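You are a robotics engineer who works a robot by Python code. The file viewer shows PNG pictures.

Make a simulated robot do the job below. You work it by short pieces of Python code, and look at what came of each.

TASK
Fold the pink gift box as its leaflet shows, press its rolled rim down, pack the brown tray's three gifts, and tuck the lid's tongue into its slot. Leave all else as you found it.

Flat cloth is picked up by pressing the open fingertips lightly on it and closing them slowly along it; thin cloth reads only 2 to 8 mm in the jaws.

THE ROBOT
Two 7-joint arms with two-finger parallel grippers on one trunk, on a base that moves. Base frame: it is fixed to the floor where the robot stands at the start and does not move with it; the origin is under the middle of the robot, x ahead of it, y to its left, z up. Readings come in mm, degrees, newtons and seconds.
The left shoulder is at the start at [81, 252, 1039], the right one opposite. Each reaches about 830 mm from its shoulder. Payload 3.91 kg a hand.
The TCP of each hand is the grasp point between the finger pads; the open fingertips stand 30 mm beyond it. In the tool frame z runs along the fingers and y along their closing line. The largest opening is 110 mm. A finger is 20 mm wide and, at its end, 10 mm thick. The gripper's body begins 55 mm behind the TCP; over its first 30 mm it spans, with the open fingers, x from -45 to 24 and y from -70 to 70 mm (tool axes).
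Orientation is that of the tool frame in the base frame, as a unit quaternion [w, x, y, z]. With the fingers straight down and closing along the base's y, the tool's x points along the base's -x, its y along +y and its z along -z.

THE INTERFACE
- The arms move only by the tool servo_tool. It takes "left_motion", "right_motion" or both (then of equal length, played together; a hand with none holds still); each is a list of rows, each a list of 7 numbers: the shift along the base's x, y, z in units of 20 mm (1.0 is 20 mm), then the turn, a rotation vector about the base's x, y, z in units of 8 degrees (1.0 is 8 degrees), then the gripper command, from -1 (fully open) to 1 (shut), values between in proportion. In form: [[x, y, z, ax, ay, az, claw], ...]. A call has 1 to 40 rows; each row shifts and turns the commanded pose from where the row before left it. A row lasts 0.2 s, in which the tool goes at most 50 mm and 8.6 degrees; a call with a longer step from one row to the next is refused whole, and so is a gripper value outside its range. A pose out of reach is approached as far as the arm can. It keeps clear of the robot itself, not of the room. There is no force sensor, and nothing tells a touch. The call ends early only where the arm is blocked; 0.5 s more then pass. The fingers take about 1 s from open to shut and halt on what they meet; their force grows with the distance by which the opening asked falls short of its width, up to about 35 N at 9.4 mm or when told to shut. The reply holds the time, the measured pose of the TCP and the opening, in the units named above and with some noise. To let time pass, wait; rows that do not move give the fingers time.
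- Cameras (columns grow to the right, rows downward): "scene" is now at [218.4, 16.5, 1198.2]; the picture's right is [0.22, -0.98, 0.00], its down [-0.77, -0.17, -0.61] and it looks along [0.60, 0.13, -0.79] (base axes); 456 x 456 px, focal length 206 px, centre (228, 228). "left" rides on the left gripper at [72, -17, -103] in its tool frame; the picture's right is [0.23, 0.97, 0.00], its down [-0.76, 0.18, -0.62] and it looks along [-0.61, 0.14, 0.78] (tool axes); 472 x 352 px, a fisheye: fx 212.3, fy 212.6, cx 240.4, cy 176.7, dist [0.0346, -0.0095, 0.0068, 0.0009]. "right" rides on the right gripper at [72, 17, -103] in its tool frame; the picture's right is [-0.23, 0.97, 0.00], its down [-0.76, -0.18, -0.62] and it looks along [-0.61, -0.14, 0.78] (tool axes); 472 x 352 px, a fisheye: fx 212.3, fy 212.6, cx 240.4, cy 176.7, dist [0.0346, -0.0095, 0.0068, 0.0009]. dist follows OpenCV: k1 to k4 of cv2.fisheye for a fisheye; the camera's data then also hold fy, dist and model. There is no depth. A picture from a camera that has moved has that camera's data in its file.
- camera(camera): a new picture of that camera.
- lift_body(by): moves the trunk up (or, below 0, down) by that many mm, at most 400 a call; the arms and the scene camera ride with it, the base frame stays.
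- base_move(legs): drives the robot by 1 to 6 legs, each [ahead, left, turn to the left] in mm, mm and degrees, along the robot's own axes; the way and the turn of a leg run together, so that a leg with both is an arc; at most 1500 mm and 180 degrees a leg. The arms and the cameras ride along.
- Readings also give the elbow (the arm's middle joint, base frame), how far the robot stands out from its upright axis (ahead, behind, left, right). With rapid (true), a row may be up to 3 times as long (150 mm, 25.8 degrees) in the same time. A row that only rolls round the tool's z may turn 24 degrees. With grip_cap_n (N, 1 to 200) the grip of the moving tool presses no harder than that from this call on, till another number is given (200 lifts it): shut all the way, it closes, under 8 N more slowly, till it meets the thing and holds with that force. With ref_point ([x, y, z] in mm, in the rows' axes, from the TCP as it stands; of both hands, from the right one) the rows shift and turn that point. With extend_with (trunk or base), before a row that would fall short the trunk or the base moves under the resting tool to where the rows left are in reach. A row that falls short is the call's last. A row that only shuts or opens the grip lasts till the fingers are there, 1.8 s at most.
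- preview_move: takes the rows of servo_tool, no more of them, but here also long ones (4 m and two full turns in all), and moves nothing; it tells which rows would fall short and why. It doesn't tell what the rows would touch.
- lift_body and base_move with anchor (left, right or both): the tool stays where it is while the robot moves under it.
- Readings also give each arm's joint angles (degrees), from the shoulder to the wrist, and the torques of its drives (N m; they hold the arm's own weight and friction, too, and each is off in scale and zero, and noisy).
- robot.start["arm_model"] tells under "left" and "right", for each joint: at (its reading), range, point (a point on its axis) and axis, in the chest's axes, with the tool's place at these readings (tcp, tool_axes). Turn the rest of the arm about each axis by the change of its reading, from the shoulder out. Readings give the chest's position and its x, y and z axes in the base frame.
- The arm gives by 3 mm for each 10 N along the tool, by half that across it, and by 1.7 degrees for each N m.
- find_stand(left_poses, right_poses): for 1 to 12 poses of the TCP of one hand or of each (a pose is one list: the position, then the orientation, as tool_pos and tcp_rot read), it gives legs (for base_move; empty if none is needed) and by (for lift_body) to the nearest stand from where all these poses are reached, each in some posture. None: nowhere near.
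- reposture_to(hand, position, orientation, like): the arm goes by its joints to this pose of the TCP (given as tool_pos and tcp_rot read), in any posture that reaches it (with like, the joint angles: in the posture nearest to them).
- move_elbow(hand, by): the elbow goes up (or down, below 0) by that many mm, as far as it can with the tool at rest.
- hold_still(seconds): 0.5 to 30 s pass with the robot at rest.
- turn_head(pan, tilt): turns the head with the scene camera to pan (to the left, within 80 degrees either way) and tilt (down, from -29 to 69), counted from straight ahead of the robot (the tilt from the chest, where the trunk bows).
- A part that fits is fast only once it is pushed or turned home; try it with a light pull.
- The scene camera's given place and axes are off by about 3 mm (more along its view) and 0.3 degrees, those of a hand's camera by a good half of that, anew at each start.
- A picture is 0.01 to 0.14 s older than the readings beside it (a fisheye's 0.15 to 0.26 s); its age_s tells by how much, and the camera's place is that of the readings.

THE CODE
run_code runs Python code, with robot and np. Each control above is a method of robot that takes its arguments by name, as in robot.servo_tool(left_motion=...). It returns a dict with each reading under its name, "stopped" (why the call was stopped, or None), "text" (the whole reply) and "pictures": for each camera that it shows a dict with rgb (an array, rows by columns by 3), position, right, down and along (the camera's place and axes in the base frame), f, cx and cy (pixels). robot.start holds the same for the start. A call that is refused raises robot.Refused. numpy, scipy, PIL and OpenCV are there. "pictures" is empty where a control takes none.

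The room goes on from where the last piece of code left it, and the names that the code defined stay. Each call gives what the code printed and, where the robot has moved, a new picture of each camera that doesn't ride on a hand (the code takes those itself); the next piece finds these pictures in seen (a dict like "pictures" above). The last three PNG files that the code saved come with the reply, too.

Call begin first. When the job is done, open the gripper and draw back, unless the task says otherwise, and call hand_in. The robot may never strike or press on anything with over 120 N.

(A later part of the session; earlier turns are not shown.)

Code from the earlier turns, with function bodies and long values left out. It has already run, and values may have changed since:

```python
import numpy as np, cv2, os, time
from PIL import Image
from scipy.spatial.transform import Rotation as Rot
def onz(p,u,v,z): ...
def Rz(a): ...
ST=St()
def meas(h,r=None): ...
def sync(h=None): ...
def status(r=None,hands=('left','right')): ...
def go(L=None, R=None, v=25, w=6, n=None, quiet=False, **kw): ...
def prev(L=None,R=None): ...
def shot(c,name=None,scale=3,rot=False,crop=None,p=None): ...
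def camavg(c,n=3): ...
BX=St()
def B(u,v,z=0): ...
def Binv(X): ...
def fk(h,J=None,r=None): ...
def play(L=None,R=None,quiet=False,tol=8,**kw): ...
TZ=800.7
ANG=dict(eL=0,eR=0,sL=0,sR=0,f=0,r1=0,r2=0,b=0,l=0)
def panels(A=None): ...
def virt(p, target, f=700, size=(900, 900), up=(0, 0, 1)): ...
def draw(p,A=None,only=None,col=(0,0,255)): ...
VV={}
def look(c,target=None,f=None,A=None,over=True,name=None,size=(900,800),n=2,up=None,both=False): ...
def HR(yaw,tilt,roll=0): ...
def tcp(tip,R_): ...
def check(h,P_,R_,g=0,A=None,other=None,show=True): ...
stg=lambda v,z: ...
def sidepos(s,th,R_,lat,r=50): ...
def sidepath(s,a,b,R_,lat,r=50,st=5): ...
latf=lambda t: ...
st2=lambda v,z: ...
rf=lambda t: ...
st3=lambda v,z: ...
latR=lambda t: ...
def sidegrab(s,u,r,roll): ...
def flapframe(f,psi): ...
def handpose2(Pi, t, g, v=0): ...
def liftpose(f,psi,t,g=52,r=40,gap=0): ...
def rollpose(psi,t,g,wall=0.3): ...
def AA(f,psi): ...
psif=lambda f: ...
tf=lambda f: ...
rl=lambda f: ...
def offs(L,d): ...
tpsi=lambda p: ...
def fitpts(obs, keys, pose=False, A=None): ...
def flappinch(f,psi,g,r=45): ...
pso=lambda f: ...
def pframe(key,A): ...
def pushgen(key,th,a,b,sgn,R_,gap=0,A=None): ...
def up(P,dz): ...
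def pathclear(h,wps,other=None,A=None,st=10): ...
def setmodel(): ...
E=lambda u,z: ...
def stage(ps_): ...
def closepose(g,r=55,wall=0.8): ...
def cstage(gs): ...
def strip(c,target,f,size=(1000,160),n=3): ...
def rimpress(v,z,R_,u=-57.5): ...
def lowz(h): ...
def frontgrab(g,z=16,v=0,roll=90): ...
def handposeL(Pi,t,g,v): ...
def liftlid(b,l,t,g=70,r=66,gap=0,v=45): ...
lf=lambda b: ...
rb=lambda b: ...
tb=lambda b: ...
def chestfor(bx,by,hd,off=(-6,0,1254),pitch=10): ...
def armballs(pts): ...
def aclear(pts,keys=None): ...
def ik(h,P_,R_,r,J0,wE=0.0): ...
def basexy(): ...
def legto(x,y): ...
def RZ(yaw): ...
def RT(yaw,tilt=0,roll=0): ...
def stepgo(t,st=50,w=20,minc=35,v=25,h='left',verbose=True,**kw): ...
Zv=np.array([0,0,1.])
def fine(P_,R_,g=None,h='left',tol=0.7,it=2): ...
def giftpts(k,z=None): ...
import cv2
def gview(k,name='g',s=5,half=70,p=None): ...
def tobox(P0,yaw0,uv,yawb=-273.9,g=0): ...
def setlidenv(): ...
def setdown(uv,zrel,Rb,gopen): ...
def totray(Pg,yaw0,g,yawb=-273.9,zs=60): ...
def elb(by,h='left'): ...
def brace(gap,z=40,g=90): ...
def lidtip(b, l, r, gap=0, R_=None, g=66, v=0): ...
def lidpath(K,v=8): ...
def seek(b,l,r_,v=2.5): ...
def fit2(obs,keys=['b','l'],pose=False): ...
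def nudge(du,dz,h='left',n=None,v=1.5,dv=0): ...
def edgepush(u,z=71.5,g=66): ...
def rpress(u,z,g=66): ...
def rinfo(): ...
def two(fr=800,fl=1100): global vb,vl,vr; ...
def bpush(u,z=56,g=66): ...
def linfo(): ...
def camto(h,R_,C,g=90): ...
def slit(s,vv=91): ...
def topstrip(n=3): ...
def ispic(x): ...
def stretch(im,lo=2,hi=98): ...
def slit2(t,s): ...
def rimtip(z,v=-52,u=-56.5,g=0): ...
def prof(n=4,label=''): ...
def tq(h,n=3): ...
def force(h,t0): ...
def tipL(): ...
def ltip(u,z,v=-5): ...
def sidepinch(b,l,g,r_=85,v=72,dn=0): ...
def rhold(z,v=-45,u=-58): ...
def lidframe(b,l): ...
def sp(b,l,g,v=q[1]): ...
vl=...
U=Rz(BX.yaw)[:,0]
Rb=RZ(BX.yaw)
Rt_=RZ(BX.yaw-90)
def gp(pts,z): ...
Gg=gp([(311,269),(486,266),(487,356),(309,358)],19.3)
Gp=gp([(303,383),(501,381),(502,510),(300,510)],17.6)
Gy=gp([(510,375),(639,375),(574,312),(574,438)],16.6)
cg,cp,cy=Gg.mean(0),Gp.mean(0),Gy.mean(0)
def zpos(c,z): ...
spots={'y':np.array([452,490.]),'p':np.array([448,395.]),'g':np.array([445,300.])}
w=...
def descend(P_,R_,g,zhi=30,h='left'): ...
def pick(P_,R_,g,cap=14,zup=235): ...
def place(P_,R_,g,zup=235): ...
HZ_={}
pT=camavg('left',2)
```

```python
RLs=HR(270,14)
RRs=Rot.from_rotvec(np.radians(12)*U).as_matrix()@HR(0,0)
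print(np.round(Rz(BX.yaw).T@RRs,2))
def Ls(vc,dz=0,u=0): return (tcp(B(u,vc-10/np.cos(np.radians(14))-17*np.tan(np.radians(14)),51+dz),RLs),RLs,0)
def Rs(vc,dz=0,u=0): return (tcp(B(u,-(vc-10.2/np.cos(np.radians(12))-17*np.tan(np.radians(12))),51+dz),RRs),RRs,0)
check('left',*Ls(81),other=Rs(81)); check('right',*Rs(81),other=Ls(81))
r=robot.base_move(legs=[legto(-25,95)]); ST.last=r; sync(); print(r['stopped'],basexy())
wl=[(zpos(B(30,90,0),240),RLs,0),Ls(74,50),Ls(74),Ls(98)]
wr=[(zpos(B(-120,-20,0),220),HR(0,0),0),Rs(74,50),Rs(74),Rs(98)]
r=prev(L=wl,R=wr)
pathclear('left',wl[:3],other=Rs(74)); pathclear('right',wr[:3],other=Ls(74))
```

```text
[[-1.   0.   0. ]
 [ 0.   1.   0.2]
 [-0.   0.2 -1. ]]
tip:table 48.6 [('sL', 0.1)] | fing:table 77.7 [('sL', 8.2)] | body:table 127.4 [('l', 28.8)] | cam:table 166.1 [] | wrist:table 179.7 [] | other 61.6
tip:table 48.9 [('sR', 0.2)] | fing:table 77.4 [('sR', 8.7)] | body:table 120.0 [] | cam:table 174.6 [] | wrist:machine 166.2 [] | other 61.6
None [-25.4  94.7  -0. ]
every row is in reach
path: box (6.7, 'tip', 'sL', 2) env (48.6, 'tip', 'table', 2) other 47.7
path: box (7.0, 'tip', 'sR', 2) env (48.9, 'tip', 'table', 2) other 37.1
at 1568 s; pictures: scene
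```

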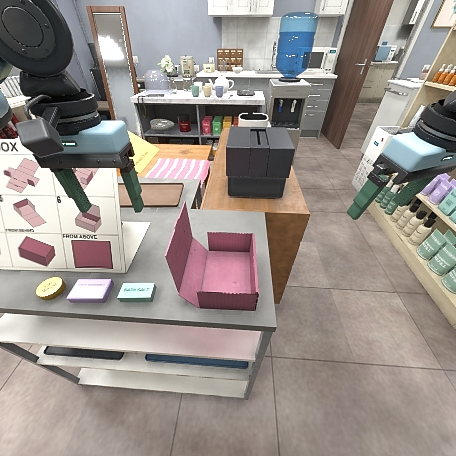

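```python
go(L=wl[:2],R=wr[:2],v=25,w=7,grip_cap_n=200); robot.hold_still(seconds=0.6)
vl=look('left',target=B(-20,0,30),f=550,both=True,size=(900,650))
vr=look('right',target=B(-20,0,30),f=450,both=True,size=(900,650),up=U)
```

```text
left pos [423.9  95.9 931.8] err [ 2.4 -0.7  1. ] roterr [-0.2  0.1  0.1] open 0.1 J [139.  16. -94. 111.  90. -85.  93.]
right pos [554.3  89.9 929.9] err [ 0.1  0.3 -1.1] roterr [0.  0.2 0.3] open 0.0 J [132.   1. -94.  54. 110. -99. -34.]
clock 1571.7 stopped None
at 1572 s; pictures: scene, left.png, right.png
```

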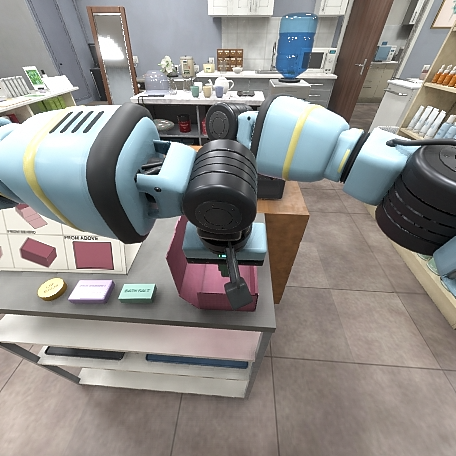

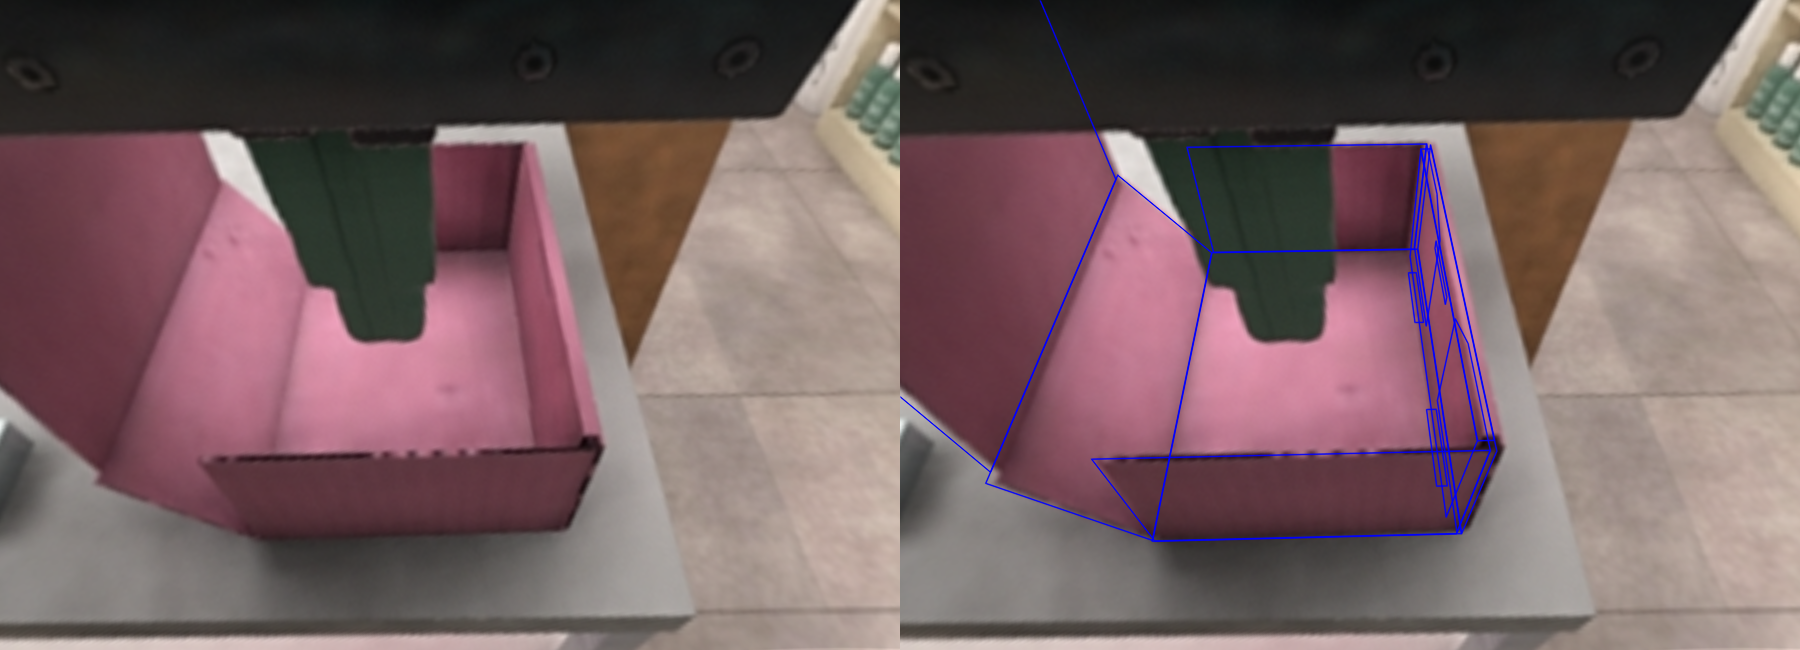

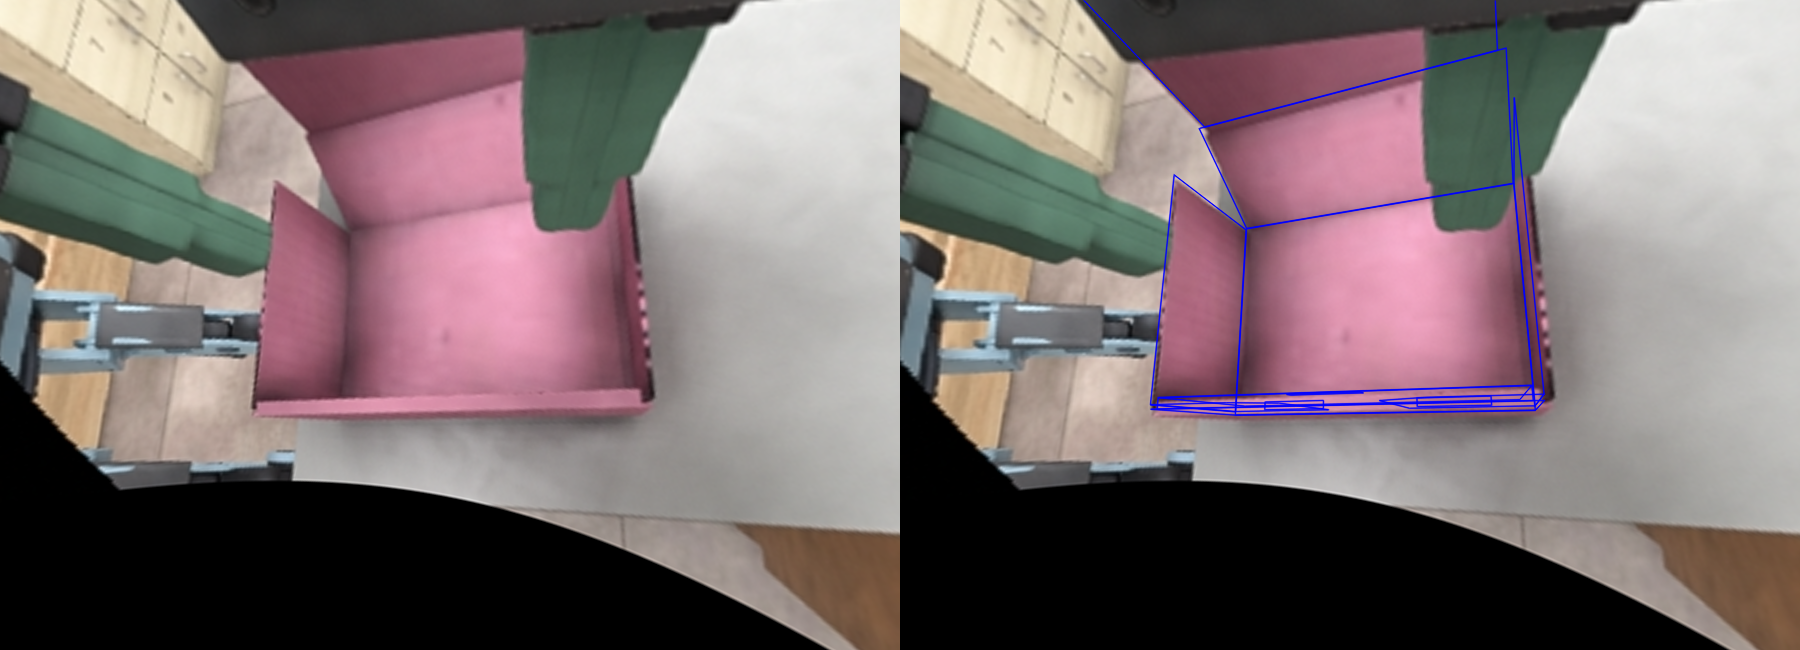

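```python
go(L=Ls(74),R=Rs(74),v=10,quiet=True)
oL=ST.cmd['left'][0]-meas('left')[0]; oR=ST.cmd['right'][0]-meas('right')[0]
def spread(vc,n=3):
    a=Ls(vc); b=Rs(vc); go(L=(a[0]+oL,a[1],0),R=(b[0]+oR,b[1],0),n=n,quiet=True,tol=12); robot.hold_still(seconds=0.5)
spread(78); TL=tq('left'); TR=tq('right')
Rbx=Rz(BX.yaw)
def snap(lbl):
    pl_=camavg('left',2); pr_=camavg('right',2)
    a=virt(pl_,B(-35,20,35),520,(400,420),(0,0,1))['rgb']; b=virt(pr_,B(-40,0,50),380,(560,420),U)['rgb']
    im=np.ascontiguousarray(np.hstack([a,b])); cv2.putText(im,lbl,(5,410),0,0.7,(255,255,0),2); return im
def frep(vc):
    eL=Rbx.T@(meas('left')[0]-Ls(vc)[0]); eR=Rbx.T@(meas('right')[0]-Rs(vc)[0])
    print(vc,'errL',np.round(eL,1),'errR',np.round(eR,1),'FL',np.round(Rbx.T@force('left',TL),1),'FR',np.round(Rbx.T@force('right',TR),1))
SS=[snap('78')]
for vc in(82,85,88):
    spread(vc); frep(vc); SS.append(snap(str(vc)))
Image.fromarray(np.vstack([np.hstack(SS[:2]),np.hstack(SS[2:4])])).save('g.png')
```

```text
82 errL [ 0.5 -1.2 -0.3] errR [ 1.3 -0.8 -0.6] FL [-1.2  0.6 -0.7] FR [-0.4 -0.5  0.5]
85 errL [-0.2 -1.3 -0.8] errR [-0.1  1.2 -0.6] FL [0.1 4.9 0.2] FR [-0.1 -4.7  0.5]
88 errL [ 0.6 -1.2 -0.6] errR [ 1.2 -0.1 -0.8] FL [ 0.3  5.5 -0.7] FR [-0.6 -6.3  1. ]
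at 1580 s; pictures: scene, g.png
```

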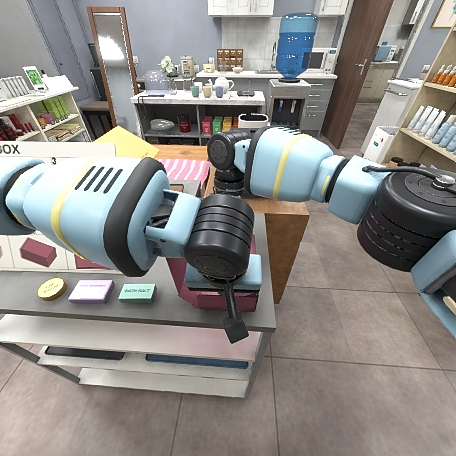

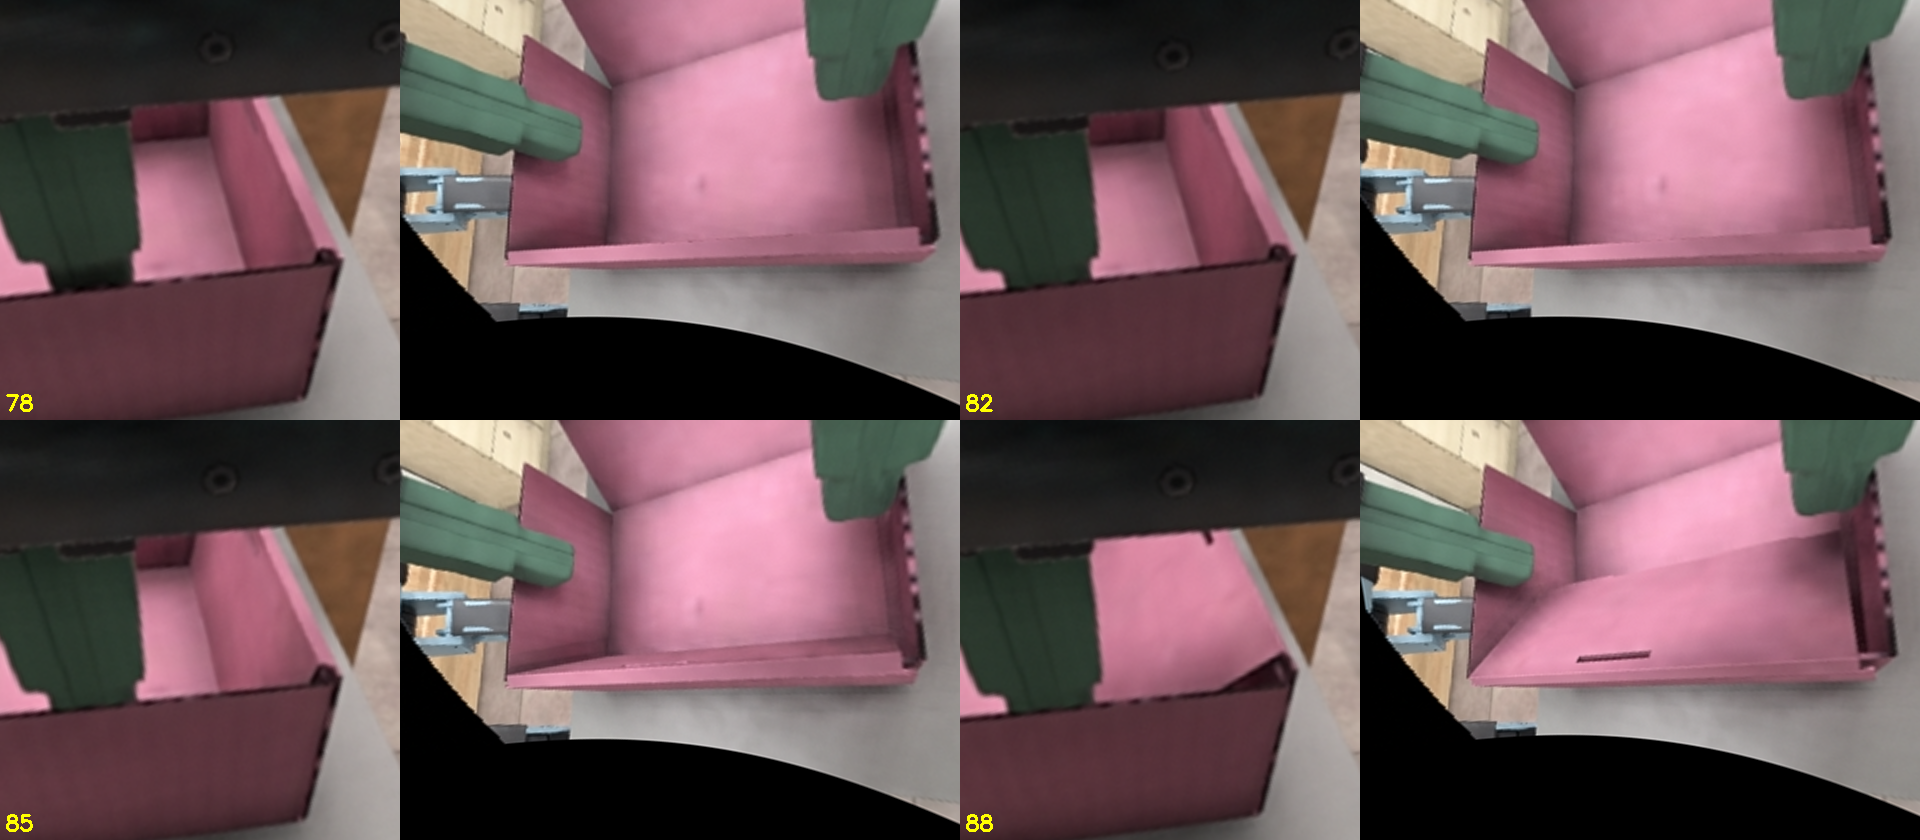

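```python
import inspect
names=['meas','sync','status','go','play','prev','grip','up','RZ','RT','HR','tcp','B','Binv','panels','check','pathclear','aclear','fk','ik','stepgo','fine','elb','basexy','legto','pick','place','descend','zpos','tq','force','tipL','rimtip','rhold','rimpress','frontgrab','sidegrab','sidepinch','brace','bpush','rpress','edgepush','ltip','lidtip','lidpath','camto','look','virt','draw','boxtop','shot','camavg','onz','proj','fit2','prof','topstrip','slit2','spread','Ls','Rs','snap','frep']
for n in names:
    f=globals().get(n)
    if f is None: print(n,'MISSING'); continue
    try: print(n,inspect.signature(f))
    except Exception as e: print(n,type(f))
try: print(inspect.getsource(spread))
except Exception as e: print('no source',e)
print(ANG); print(vars(BX) if hasattr(BX,'__dict__') else BX)
status()
```

```text
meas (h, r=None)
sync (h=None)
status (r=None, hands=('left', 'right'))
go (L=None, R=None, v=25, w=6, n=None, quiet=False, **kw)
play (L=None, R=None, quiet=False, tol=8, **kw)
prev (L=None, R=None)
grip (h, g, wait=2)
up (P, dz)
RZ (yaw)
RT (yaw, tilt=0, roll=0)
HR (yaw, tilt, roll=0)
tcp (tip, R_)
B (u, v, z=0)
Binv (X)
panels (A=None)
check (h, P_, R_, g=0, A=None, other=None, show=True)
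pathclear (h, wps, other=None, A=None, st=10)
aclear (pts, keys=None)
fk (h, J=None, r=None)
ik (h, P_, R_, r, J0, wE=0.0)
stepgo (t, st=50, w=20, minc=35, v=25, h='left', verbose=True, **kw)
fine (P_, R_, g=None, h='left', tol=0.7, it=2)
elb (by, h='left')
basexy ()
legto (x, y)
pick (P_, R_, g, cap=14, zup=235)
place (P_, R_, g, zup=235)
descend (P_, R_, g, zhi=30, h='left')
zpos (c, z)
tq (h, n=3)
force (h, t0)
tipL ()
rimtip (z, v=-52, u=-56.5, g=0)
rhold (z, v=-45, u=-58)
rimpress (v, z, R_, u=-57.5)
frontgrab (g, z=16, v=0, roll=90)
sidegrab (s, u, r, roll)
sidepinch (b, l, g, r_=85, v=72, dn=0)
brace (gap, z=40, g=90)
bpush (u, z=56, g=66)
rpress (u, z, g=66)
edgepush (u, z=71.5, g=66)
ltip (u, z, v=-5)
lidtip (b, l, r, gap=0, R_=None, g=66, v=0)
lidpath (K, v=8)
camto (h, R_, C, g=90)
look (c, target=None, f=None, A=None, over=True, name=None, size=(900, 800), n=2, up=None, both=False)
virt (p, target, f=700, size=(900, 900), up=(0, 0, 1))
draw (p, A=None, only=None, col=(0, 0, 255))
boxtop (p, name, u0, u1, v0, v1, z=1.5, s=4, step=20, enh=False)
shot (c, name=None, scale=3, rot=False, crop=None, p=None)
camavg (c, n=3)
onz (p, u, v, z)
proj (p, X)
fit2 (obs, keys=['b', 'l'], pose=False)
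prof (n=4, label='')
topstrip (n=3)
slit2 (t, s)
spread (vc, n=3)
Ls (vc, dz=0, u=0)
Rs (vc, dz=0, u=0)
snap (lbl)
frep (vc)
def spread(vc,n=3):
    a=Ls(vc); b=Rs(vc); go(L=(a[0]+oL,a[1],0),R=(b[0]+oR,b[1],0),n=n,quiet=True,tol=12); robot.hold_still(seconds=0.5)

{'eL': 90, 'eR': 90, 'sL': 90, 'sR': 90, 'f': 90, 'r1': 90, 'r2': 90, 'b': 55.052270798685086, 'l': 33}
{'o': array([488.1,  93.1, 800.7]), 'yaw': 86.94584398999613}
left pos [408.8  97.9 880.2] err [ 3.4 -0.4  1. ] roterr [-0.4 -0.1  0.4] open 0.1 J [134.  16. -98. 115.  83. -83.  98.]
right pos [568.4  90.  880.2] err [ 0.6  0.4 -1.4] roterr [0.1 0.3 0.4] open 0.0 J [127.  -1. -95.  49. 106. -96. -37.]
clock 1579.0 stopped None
at 1580 s; pictures: none, as the robot has not moved
```

```python
im=snap('held'); Image.fromarray(im).save('a.png')
v=look('scene',B(0,0,30),f=1500,over=False,name='b',n=3)
frep(88)
```

```text
88 errL [ 0.6 -1.2 -0.6] errR [ 1.2 -0.1 -0.8] FL [ 0.3  5.5 -0.7] FR [-0.6 -6.3  1. ]
at 1580 s; pictures: a.png, b.png
```

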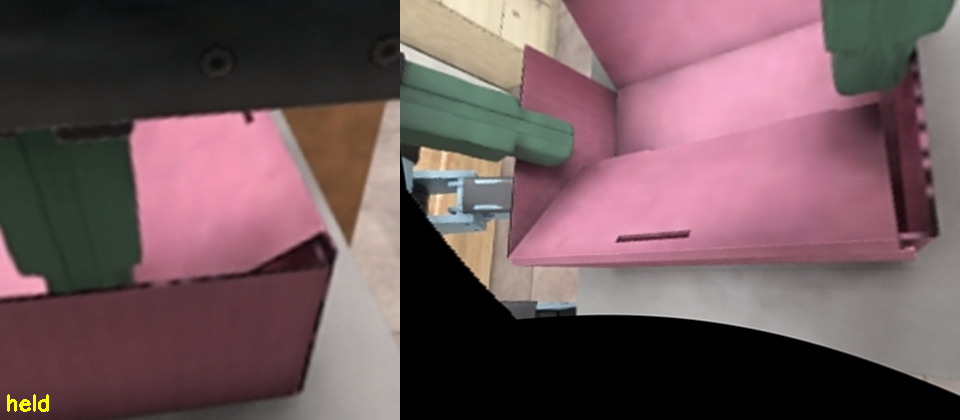

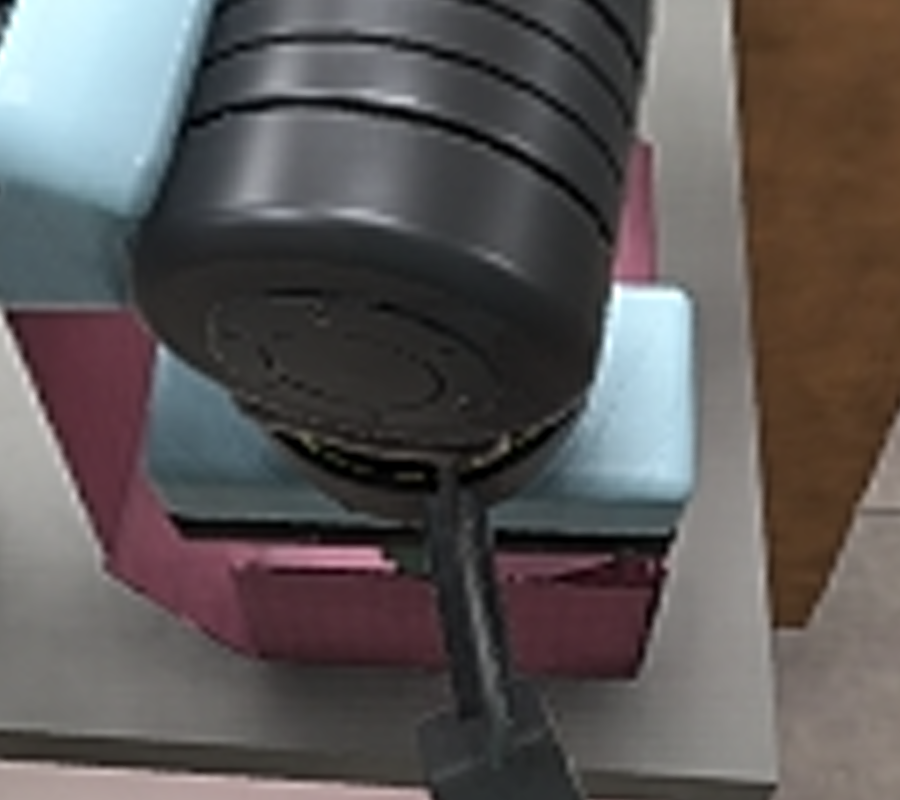

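```python
p=camavg('right',5); print(Binv(p['position']))
v=virt(p,B(-40,0,50),760,(1200,800),U); VV['h']=v
A=dict(ANG); A.update(r1=50,r2=85)
Image.fromarray(v['rgb']).save('a.png'); Image.fromarray(draw(v,A,only=['r1','r2','slot','f','sL'])).save('b.png')
```

```text
[-68.6 -82.9 184.2]
at 1580 s; pictures: a.png, b.png
```

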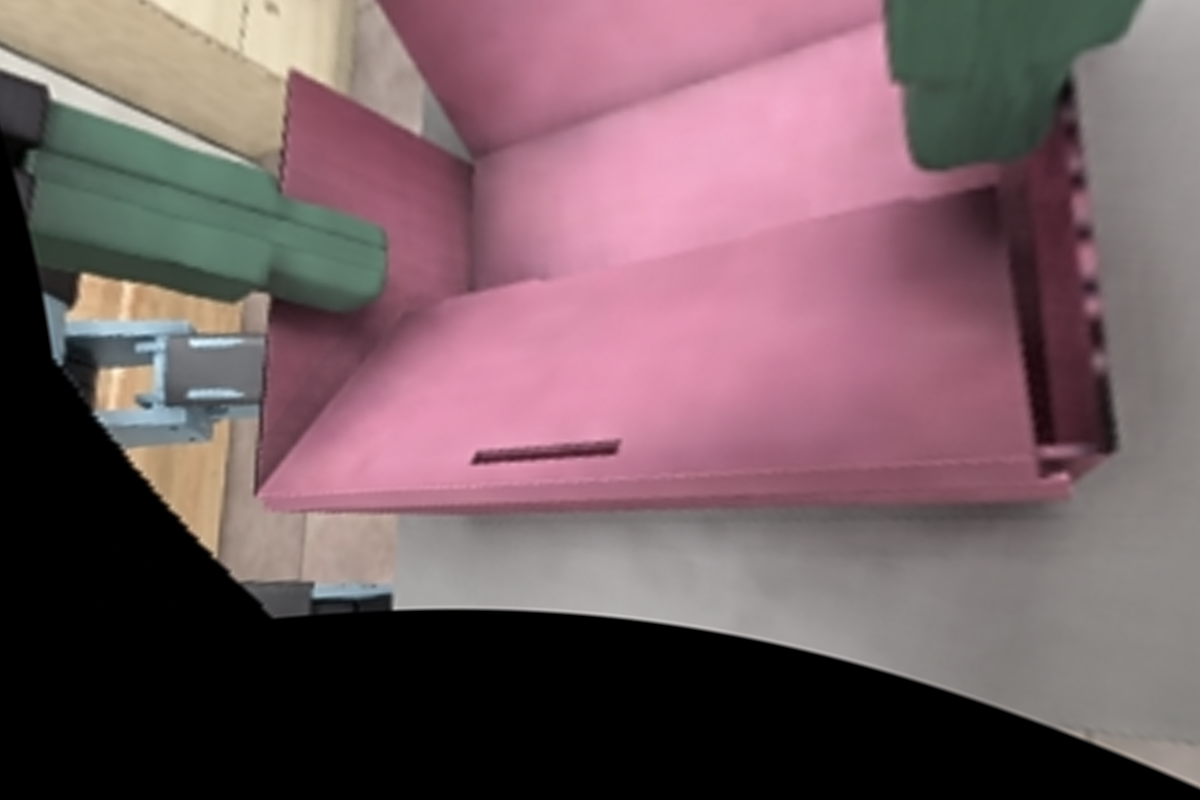

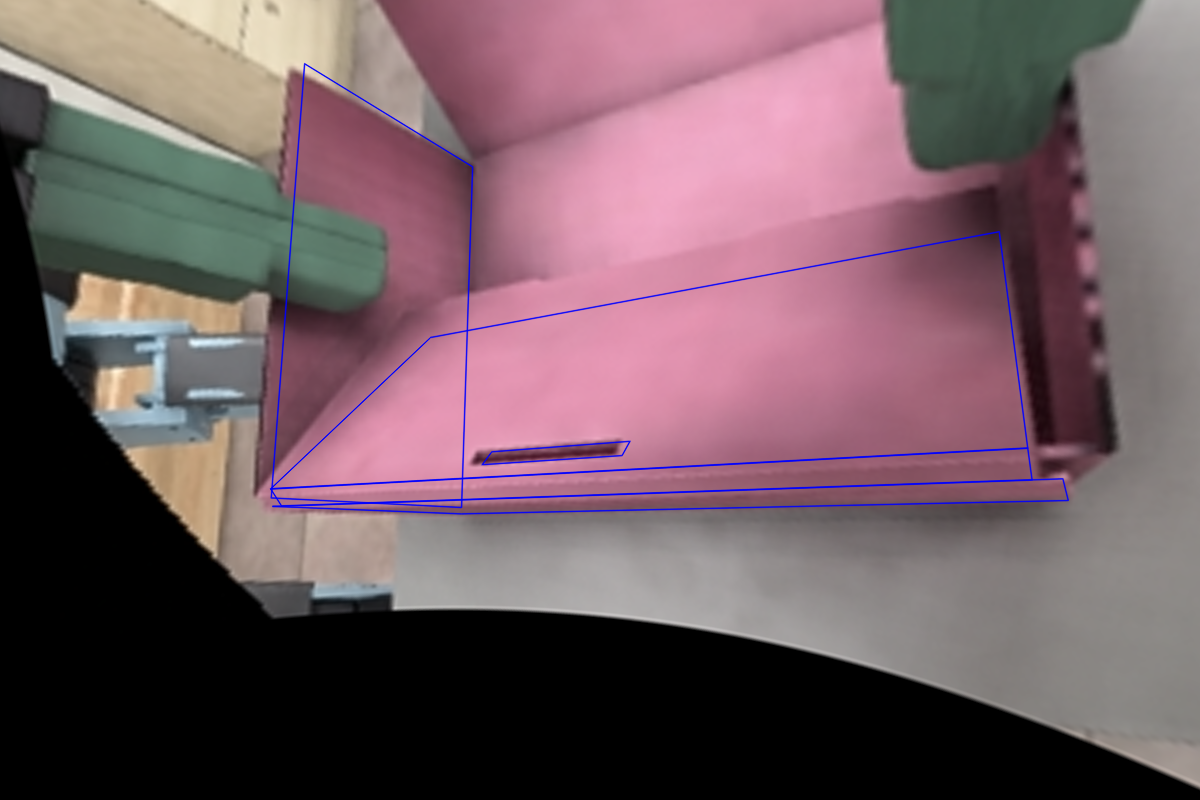

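```python
A0=dict(ANG); o0=BX.o.copy(); y0=BX.yaw
ANG.update(r1=30,r2=95)
obs=[(v,np.array((413,312.)),'r2',1),(v,np.array((1000,188.)),'r2',2),(v,np.array((1035,457.)),'r2',3),(v,np.array((473,160.)),'b',0),(v,np.array((1069,497.)),'f',2),(v,np.array((472,463.)),'slot',0),(v,np.array((618,451.)),'slot',3)]
fitpts(obs,['r1','r2'],pose=True)
print(np.round(panels()['r2'],1), 'phi',180-ANG['r1']-ANG['r2'])
Image.fromarray(draw(v,only=['r1','r2','slot','f','sL'])).save('b.png')
```

```text
{'r1': 48.0, 'r2': 78.2} [489.1  92.5  86.3] res mm [ 0.3 -1.3 -0.4  0.5 -1.   0.8  1.1  0.3 -0.7 -1.9  2.6  0.4  1.1  1.8]
[[-57.2  78.5  71.6]
 [ -3.1  75.5  32.1]
 [ -3.1 -75.5  32.1]
 [-57.2 -78.5  71.6]] phi 53.849815673906576
at 1580 s; pictures: b.png
```

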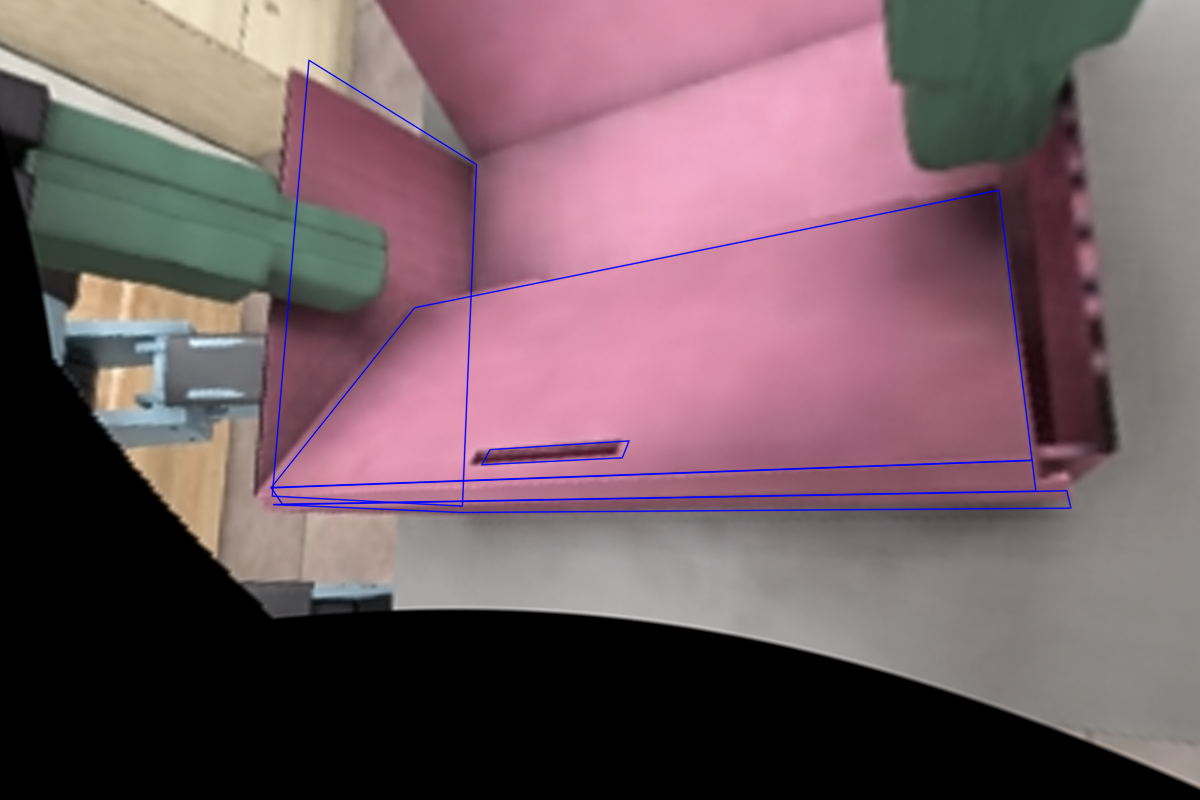

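```python
o1=BX.o.copy(); y1=BX.yaw
BX.o=o0.copy(); BX.yaw=y0
robot.hold_still(seconds=22)
ims=[snap('held 22s')]
spread(81); ims.append(snap('81')); frep(81)
spread(74); ims.append(snap('74')); frep(74)
Image.fromarray(np.vstack(ims)).save('a.png')
p=camavg('right',5); v=virt(p,B(-40,0,50),760,(1200,800),U); VV['h']=v
Image.fromarray(v['rgb']).save('b.png')
```

```text
81 errL [-0.4 -0.1 -0.3] errR [-0.1  0.2 -1.2] FL [-0.7  0.7 -0.9] FR [-1.7  1.1  1.6]
74 errL [-0.1  0.4 -1. ] errR [ 0.6 -0.1 -0.8] FL [-0.4 -0.7 -1.7] FR [-0.  -0.1  0.6]
at 1606 s; pictures: scene, a.png, b.png
```

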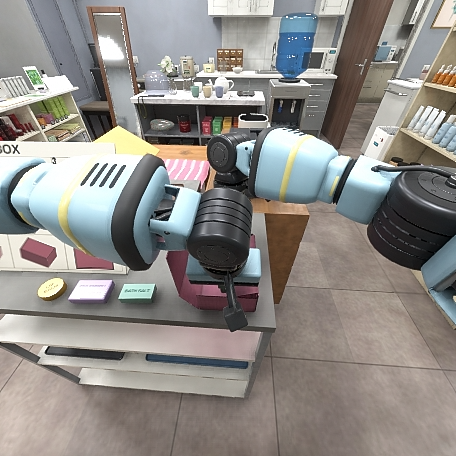

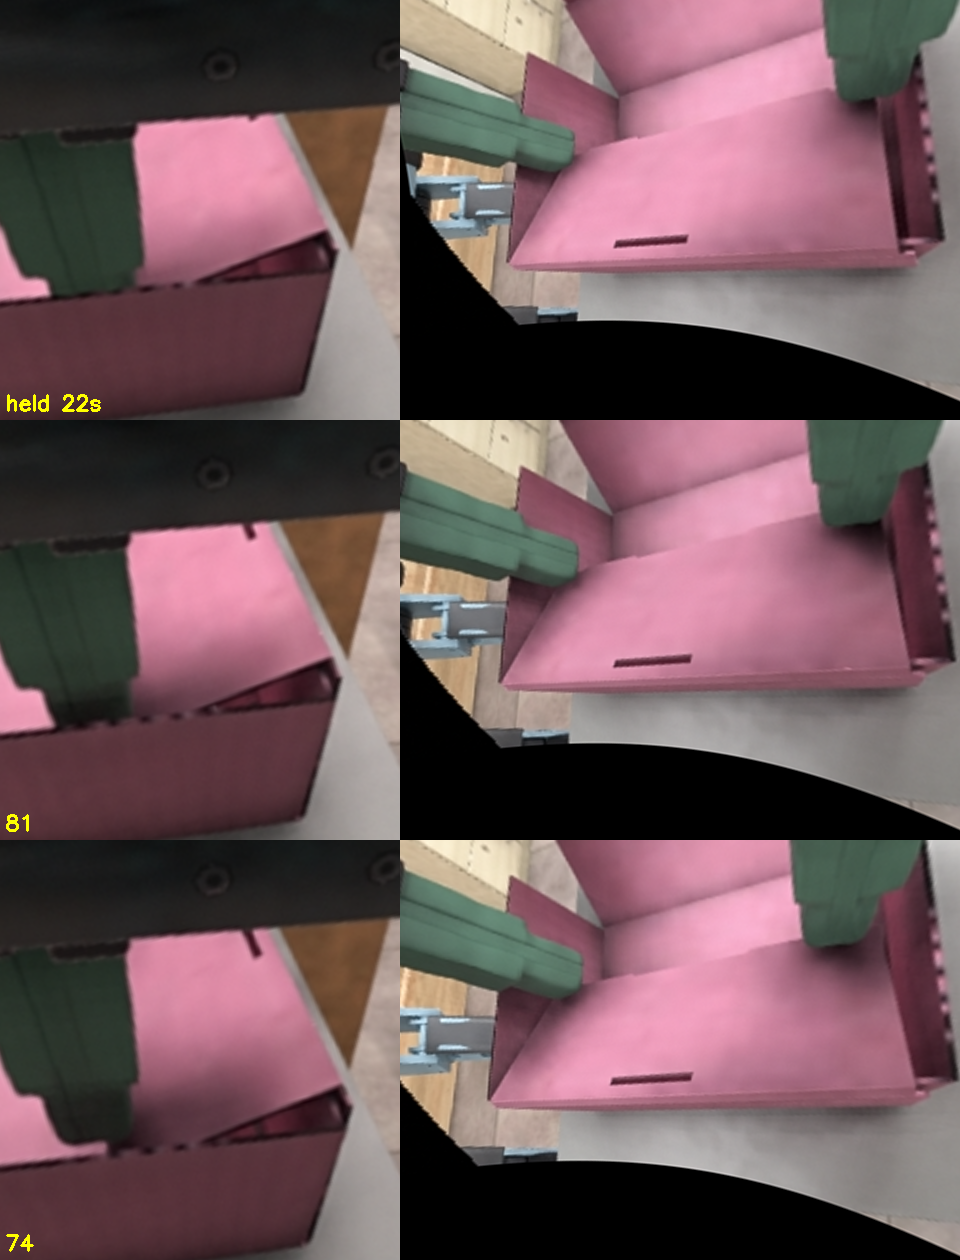

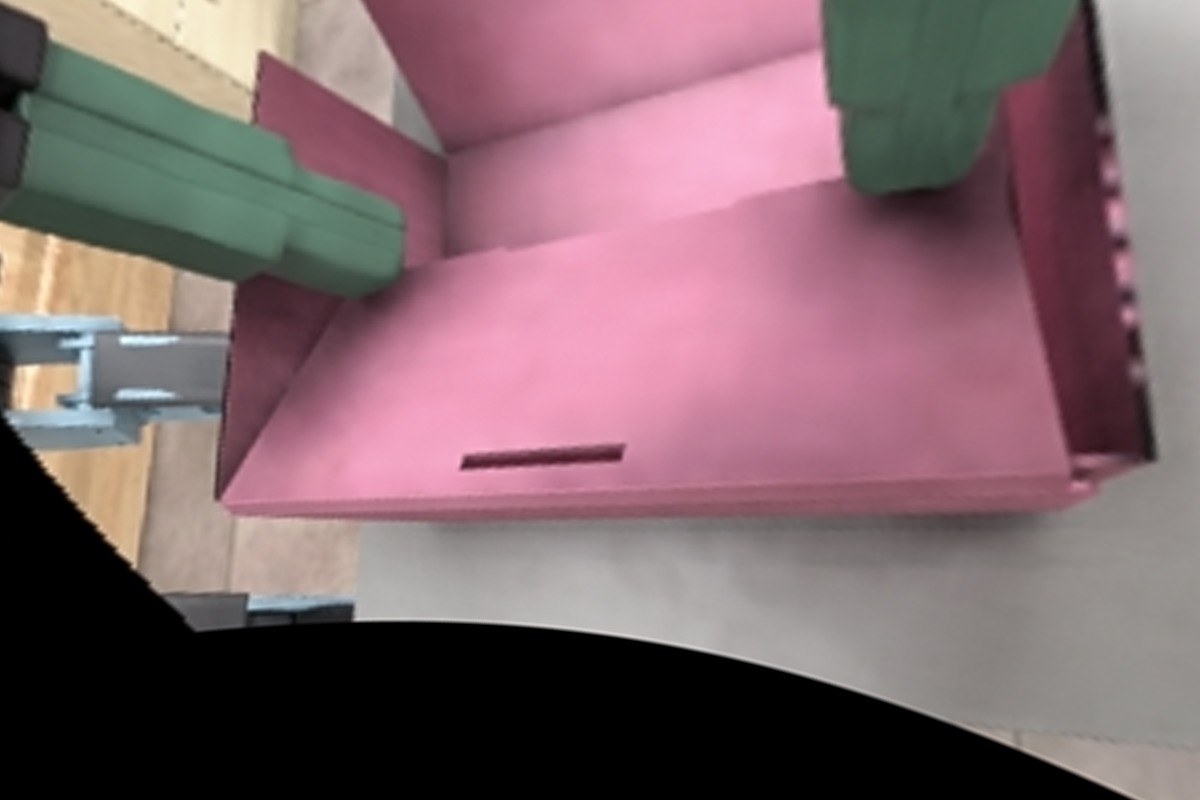

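```python
a=Ls(74,60); b=Rs(74,60)
go(L=(a[0]+oL,a[1],0),R=(b[0]+oR,b[1],0),v=10,quiet=True)
a=Ls(90,110); b=Rs(90,110)
go(L=(a[0]+oL,a[1],0),R=(b[0]+oR,b[1],0),v=15)
print(aclear(fk('left')[0]),aclear(fk('right')[0]))
vl=look('left',B(-20,0,40),f=900,over=False,name='a',n=4)
vr=look('right',B(-20,0,40),f=1100,over=False,name='b',n=4,up=U)
vs=look('scene',B(0,0,30),f=1500,over=False,name='c',n=4)
print(Binv(vl['position']),Binv(vr['position']))
```

```text
left pos [404.5  97.1 988. ] err [ 1.1 -1.3 -1.2] roterr [-0.4  0.2  0.1] open 0.1 J [142.  16. -87. 112.  96. -92.  93.]
right pos [568.8  89.4 990.7] err [-1.  -0.1 -0.9] roterr [0.  0.  0.3] open 0.0 J [ 136.   -4.  -89.   41.  107. -107.  -40.]
clock 1608.7 stopped None
(225, 'leaf') (209, 'leaf')
[-13.4 176.3 271.1] [-70.3 -84.9 294.7]
at 1609 s; pictures: scene, a.png, b.png, c.png
```

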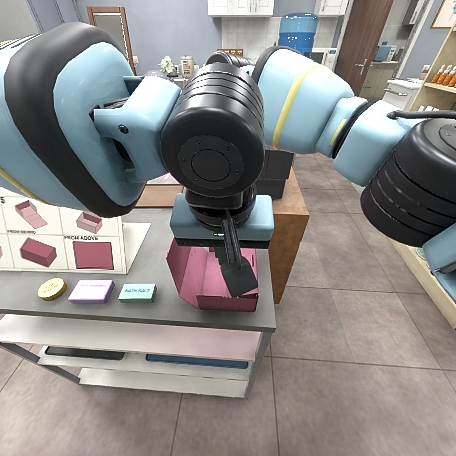

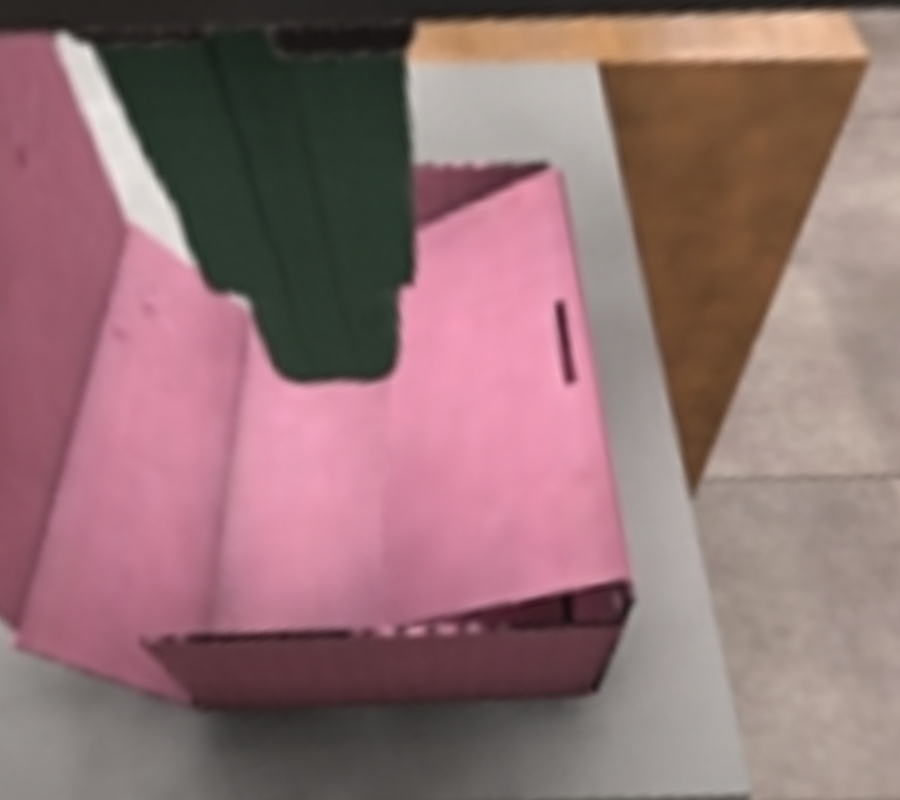

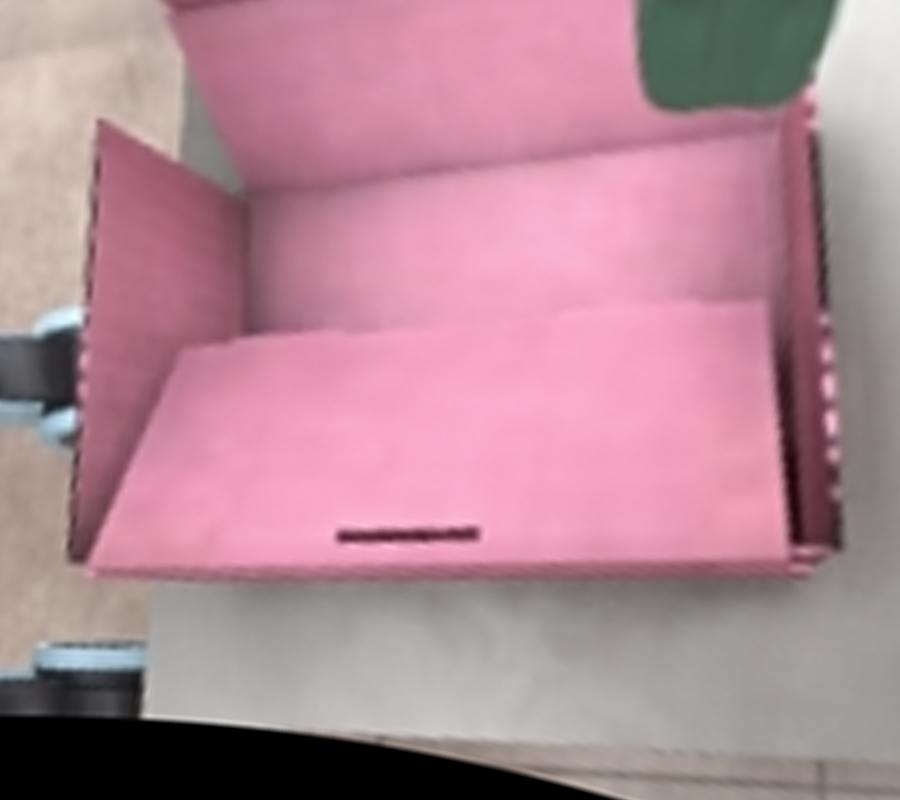

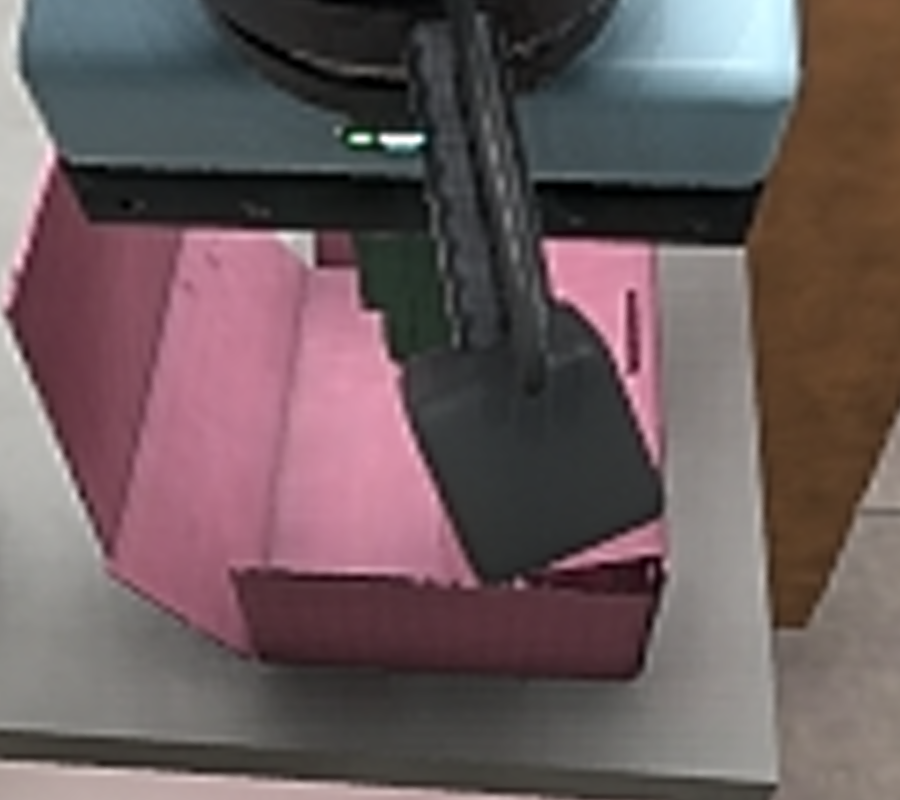

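```python
print(np.round(Rot.from_matrix(RZ(0).T@ST.cmd['left'][1]).as_rotvec(degrees=True)),np.round(Rot.from_matrix(HR(0,0).T@ST.cmd['right'][1]).as_rotvec(degrees=True)))
stepgo((zpos(spots['g']+[-10,0],235),RZ(0),100),st=70,w=25)
R5=HR(270,68); t5=camto('right',R5,B(-55,158,74),110); print(t5[0],Binv(t5[0]))
check('right',*t5)
wp=[(B(-40,40,230),HR(300,20),110),(B(-70,70,200),HR(270,55),110)]
print(prev(R=wp+[t5]) if False else '')
for w in wp: stepgo(w,h='right',st=70,w=25)
```

```text
[  0. -14.   3.] [-12.   0.  -0.]
[ 415.  162. 1006.] elbow [ 351.  467. 1144.] (209, 'leaf') [142.  27. -83. 113. 102. -96.  86.]
[ 426.  227. 1020.] elbow [ 325.  516. 1139.] (205, 'leaf') [ 142.   36.  -82.  112.  107. -100.   77.]
[ 436.  291. 1038.] elbow [ 302.  553. 1130.] (200, 'leaf') [ 142.   44.  -81.  108.  110. -106.   68.]
[448.8  23.1 902.9] [-72.   35.5 102.2]
tip:table 81.7 [] | fing:table 92.9 [] | body:table 99.6 [] | cam:table 67.2 [] | wrist:table 115.4 []

[ 528.   79. 1004.] elbow [ 374. -199. 1126.] (263, 'leaf') [137.  12. -85.  73. 107. -96.  -4.]
[ 486.   66. 1016.] elbow [ 358. -251. 1143.] (307, 'table') [142.  21. -86.  94. 104. -88.  28.]
[ 448.   56. 1029.] elbow [ 339. -276. 1170.] (322, 'table') [147.  25. -87. 110.  98. -84.  59.]
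[ 431.   42. 1014.] elbow [ 327. -285. 1185.] (300, 'table') [152.  27. -93. 126.  78. -84.  89.]
[415.  28. 998.] elbow [ 335. -248. 1197.] (266, 'table') [ 153.   20. -100.  137.   61.  -97.  119.]
at 1618 s; pictures: scene
```

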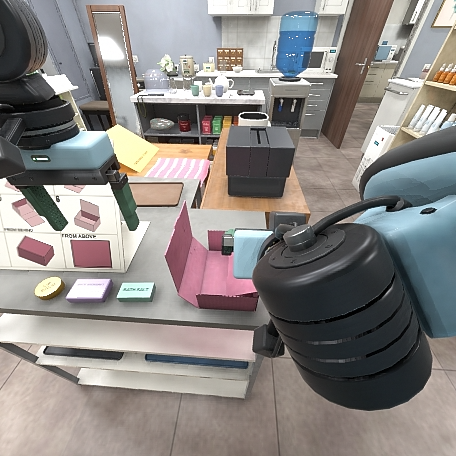

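```python
stepgo(up(t5,40),h='right',st=50,w=25)
go(R=t5,v=12); fine(t5[0],t5[1],h='right',it=1)
robot.hold_still(seconds=0.6)
p=camavg('right',5); print(Binv(p['position']))
v5=virt(p,B(-35,80,55),800,(1100,800),(0,0,1)); Image.fromarray(v5['rgb']).save('a.png')
Image.fromarray(prof(4,'free')).resize((960,660)).save('b.png')
```

```text
[431.  27. 970.] elbow [ 348. -237. 1178.] (220, 'table') [ 150.   18. -107.  138.   48. -100.  123.]
[449.  23. 940.] elbow [ 361. -225. 1159.] (172, 'table') [ 146.   16. -116.  137.   35. -102.  128.]
right pos [447.2  24.1 901.6] err [-1.6  1.  -1.3] roterr [ 0.  -0.1  0.2] open 110.1 J [ 142.   14. -120.  135.   30. -103.  131.]
clock 1621.3 stopped None
fine err [ 3.  -1.1  0.5] open 110.1 (137, 'table')
[-53.  153.6  73. ]
at 1622 s; pictures: scene, a.png, b.png
```

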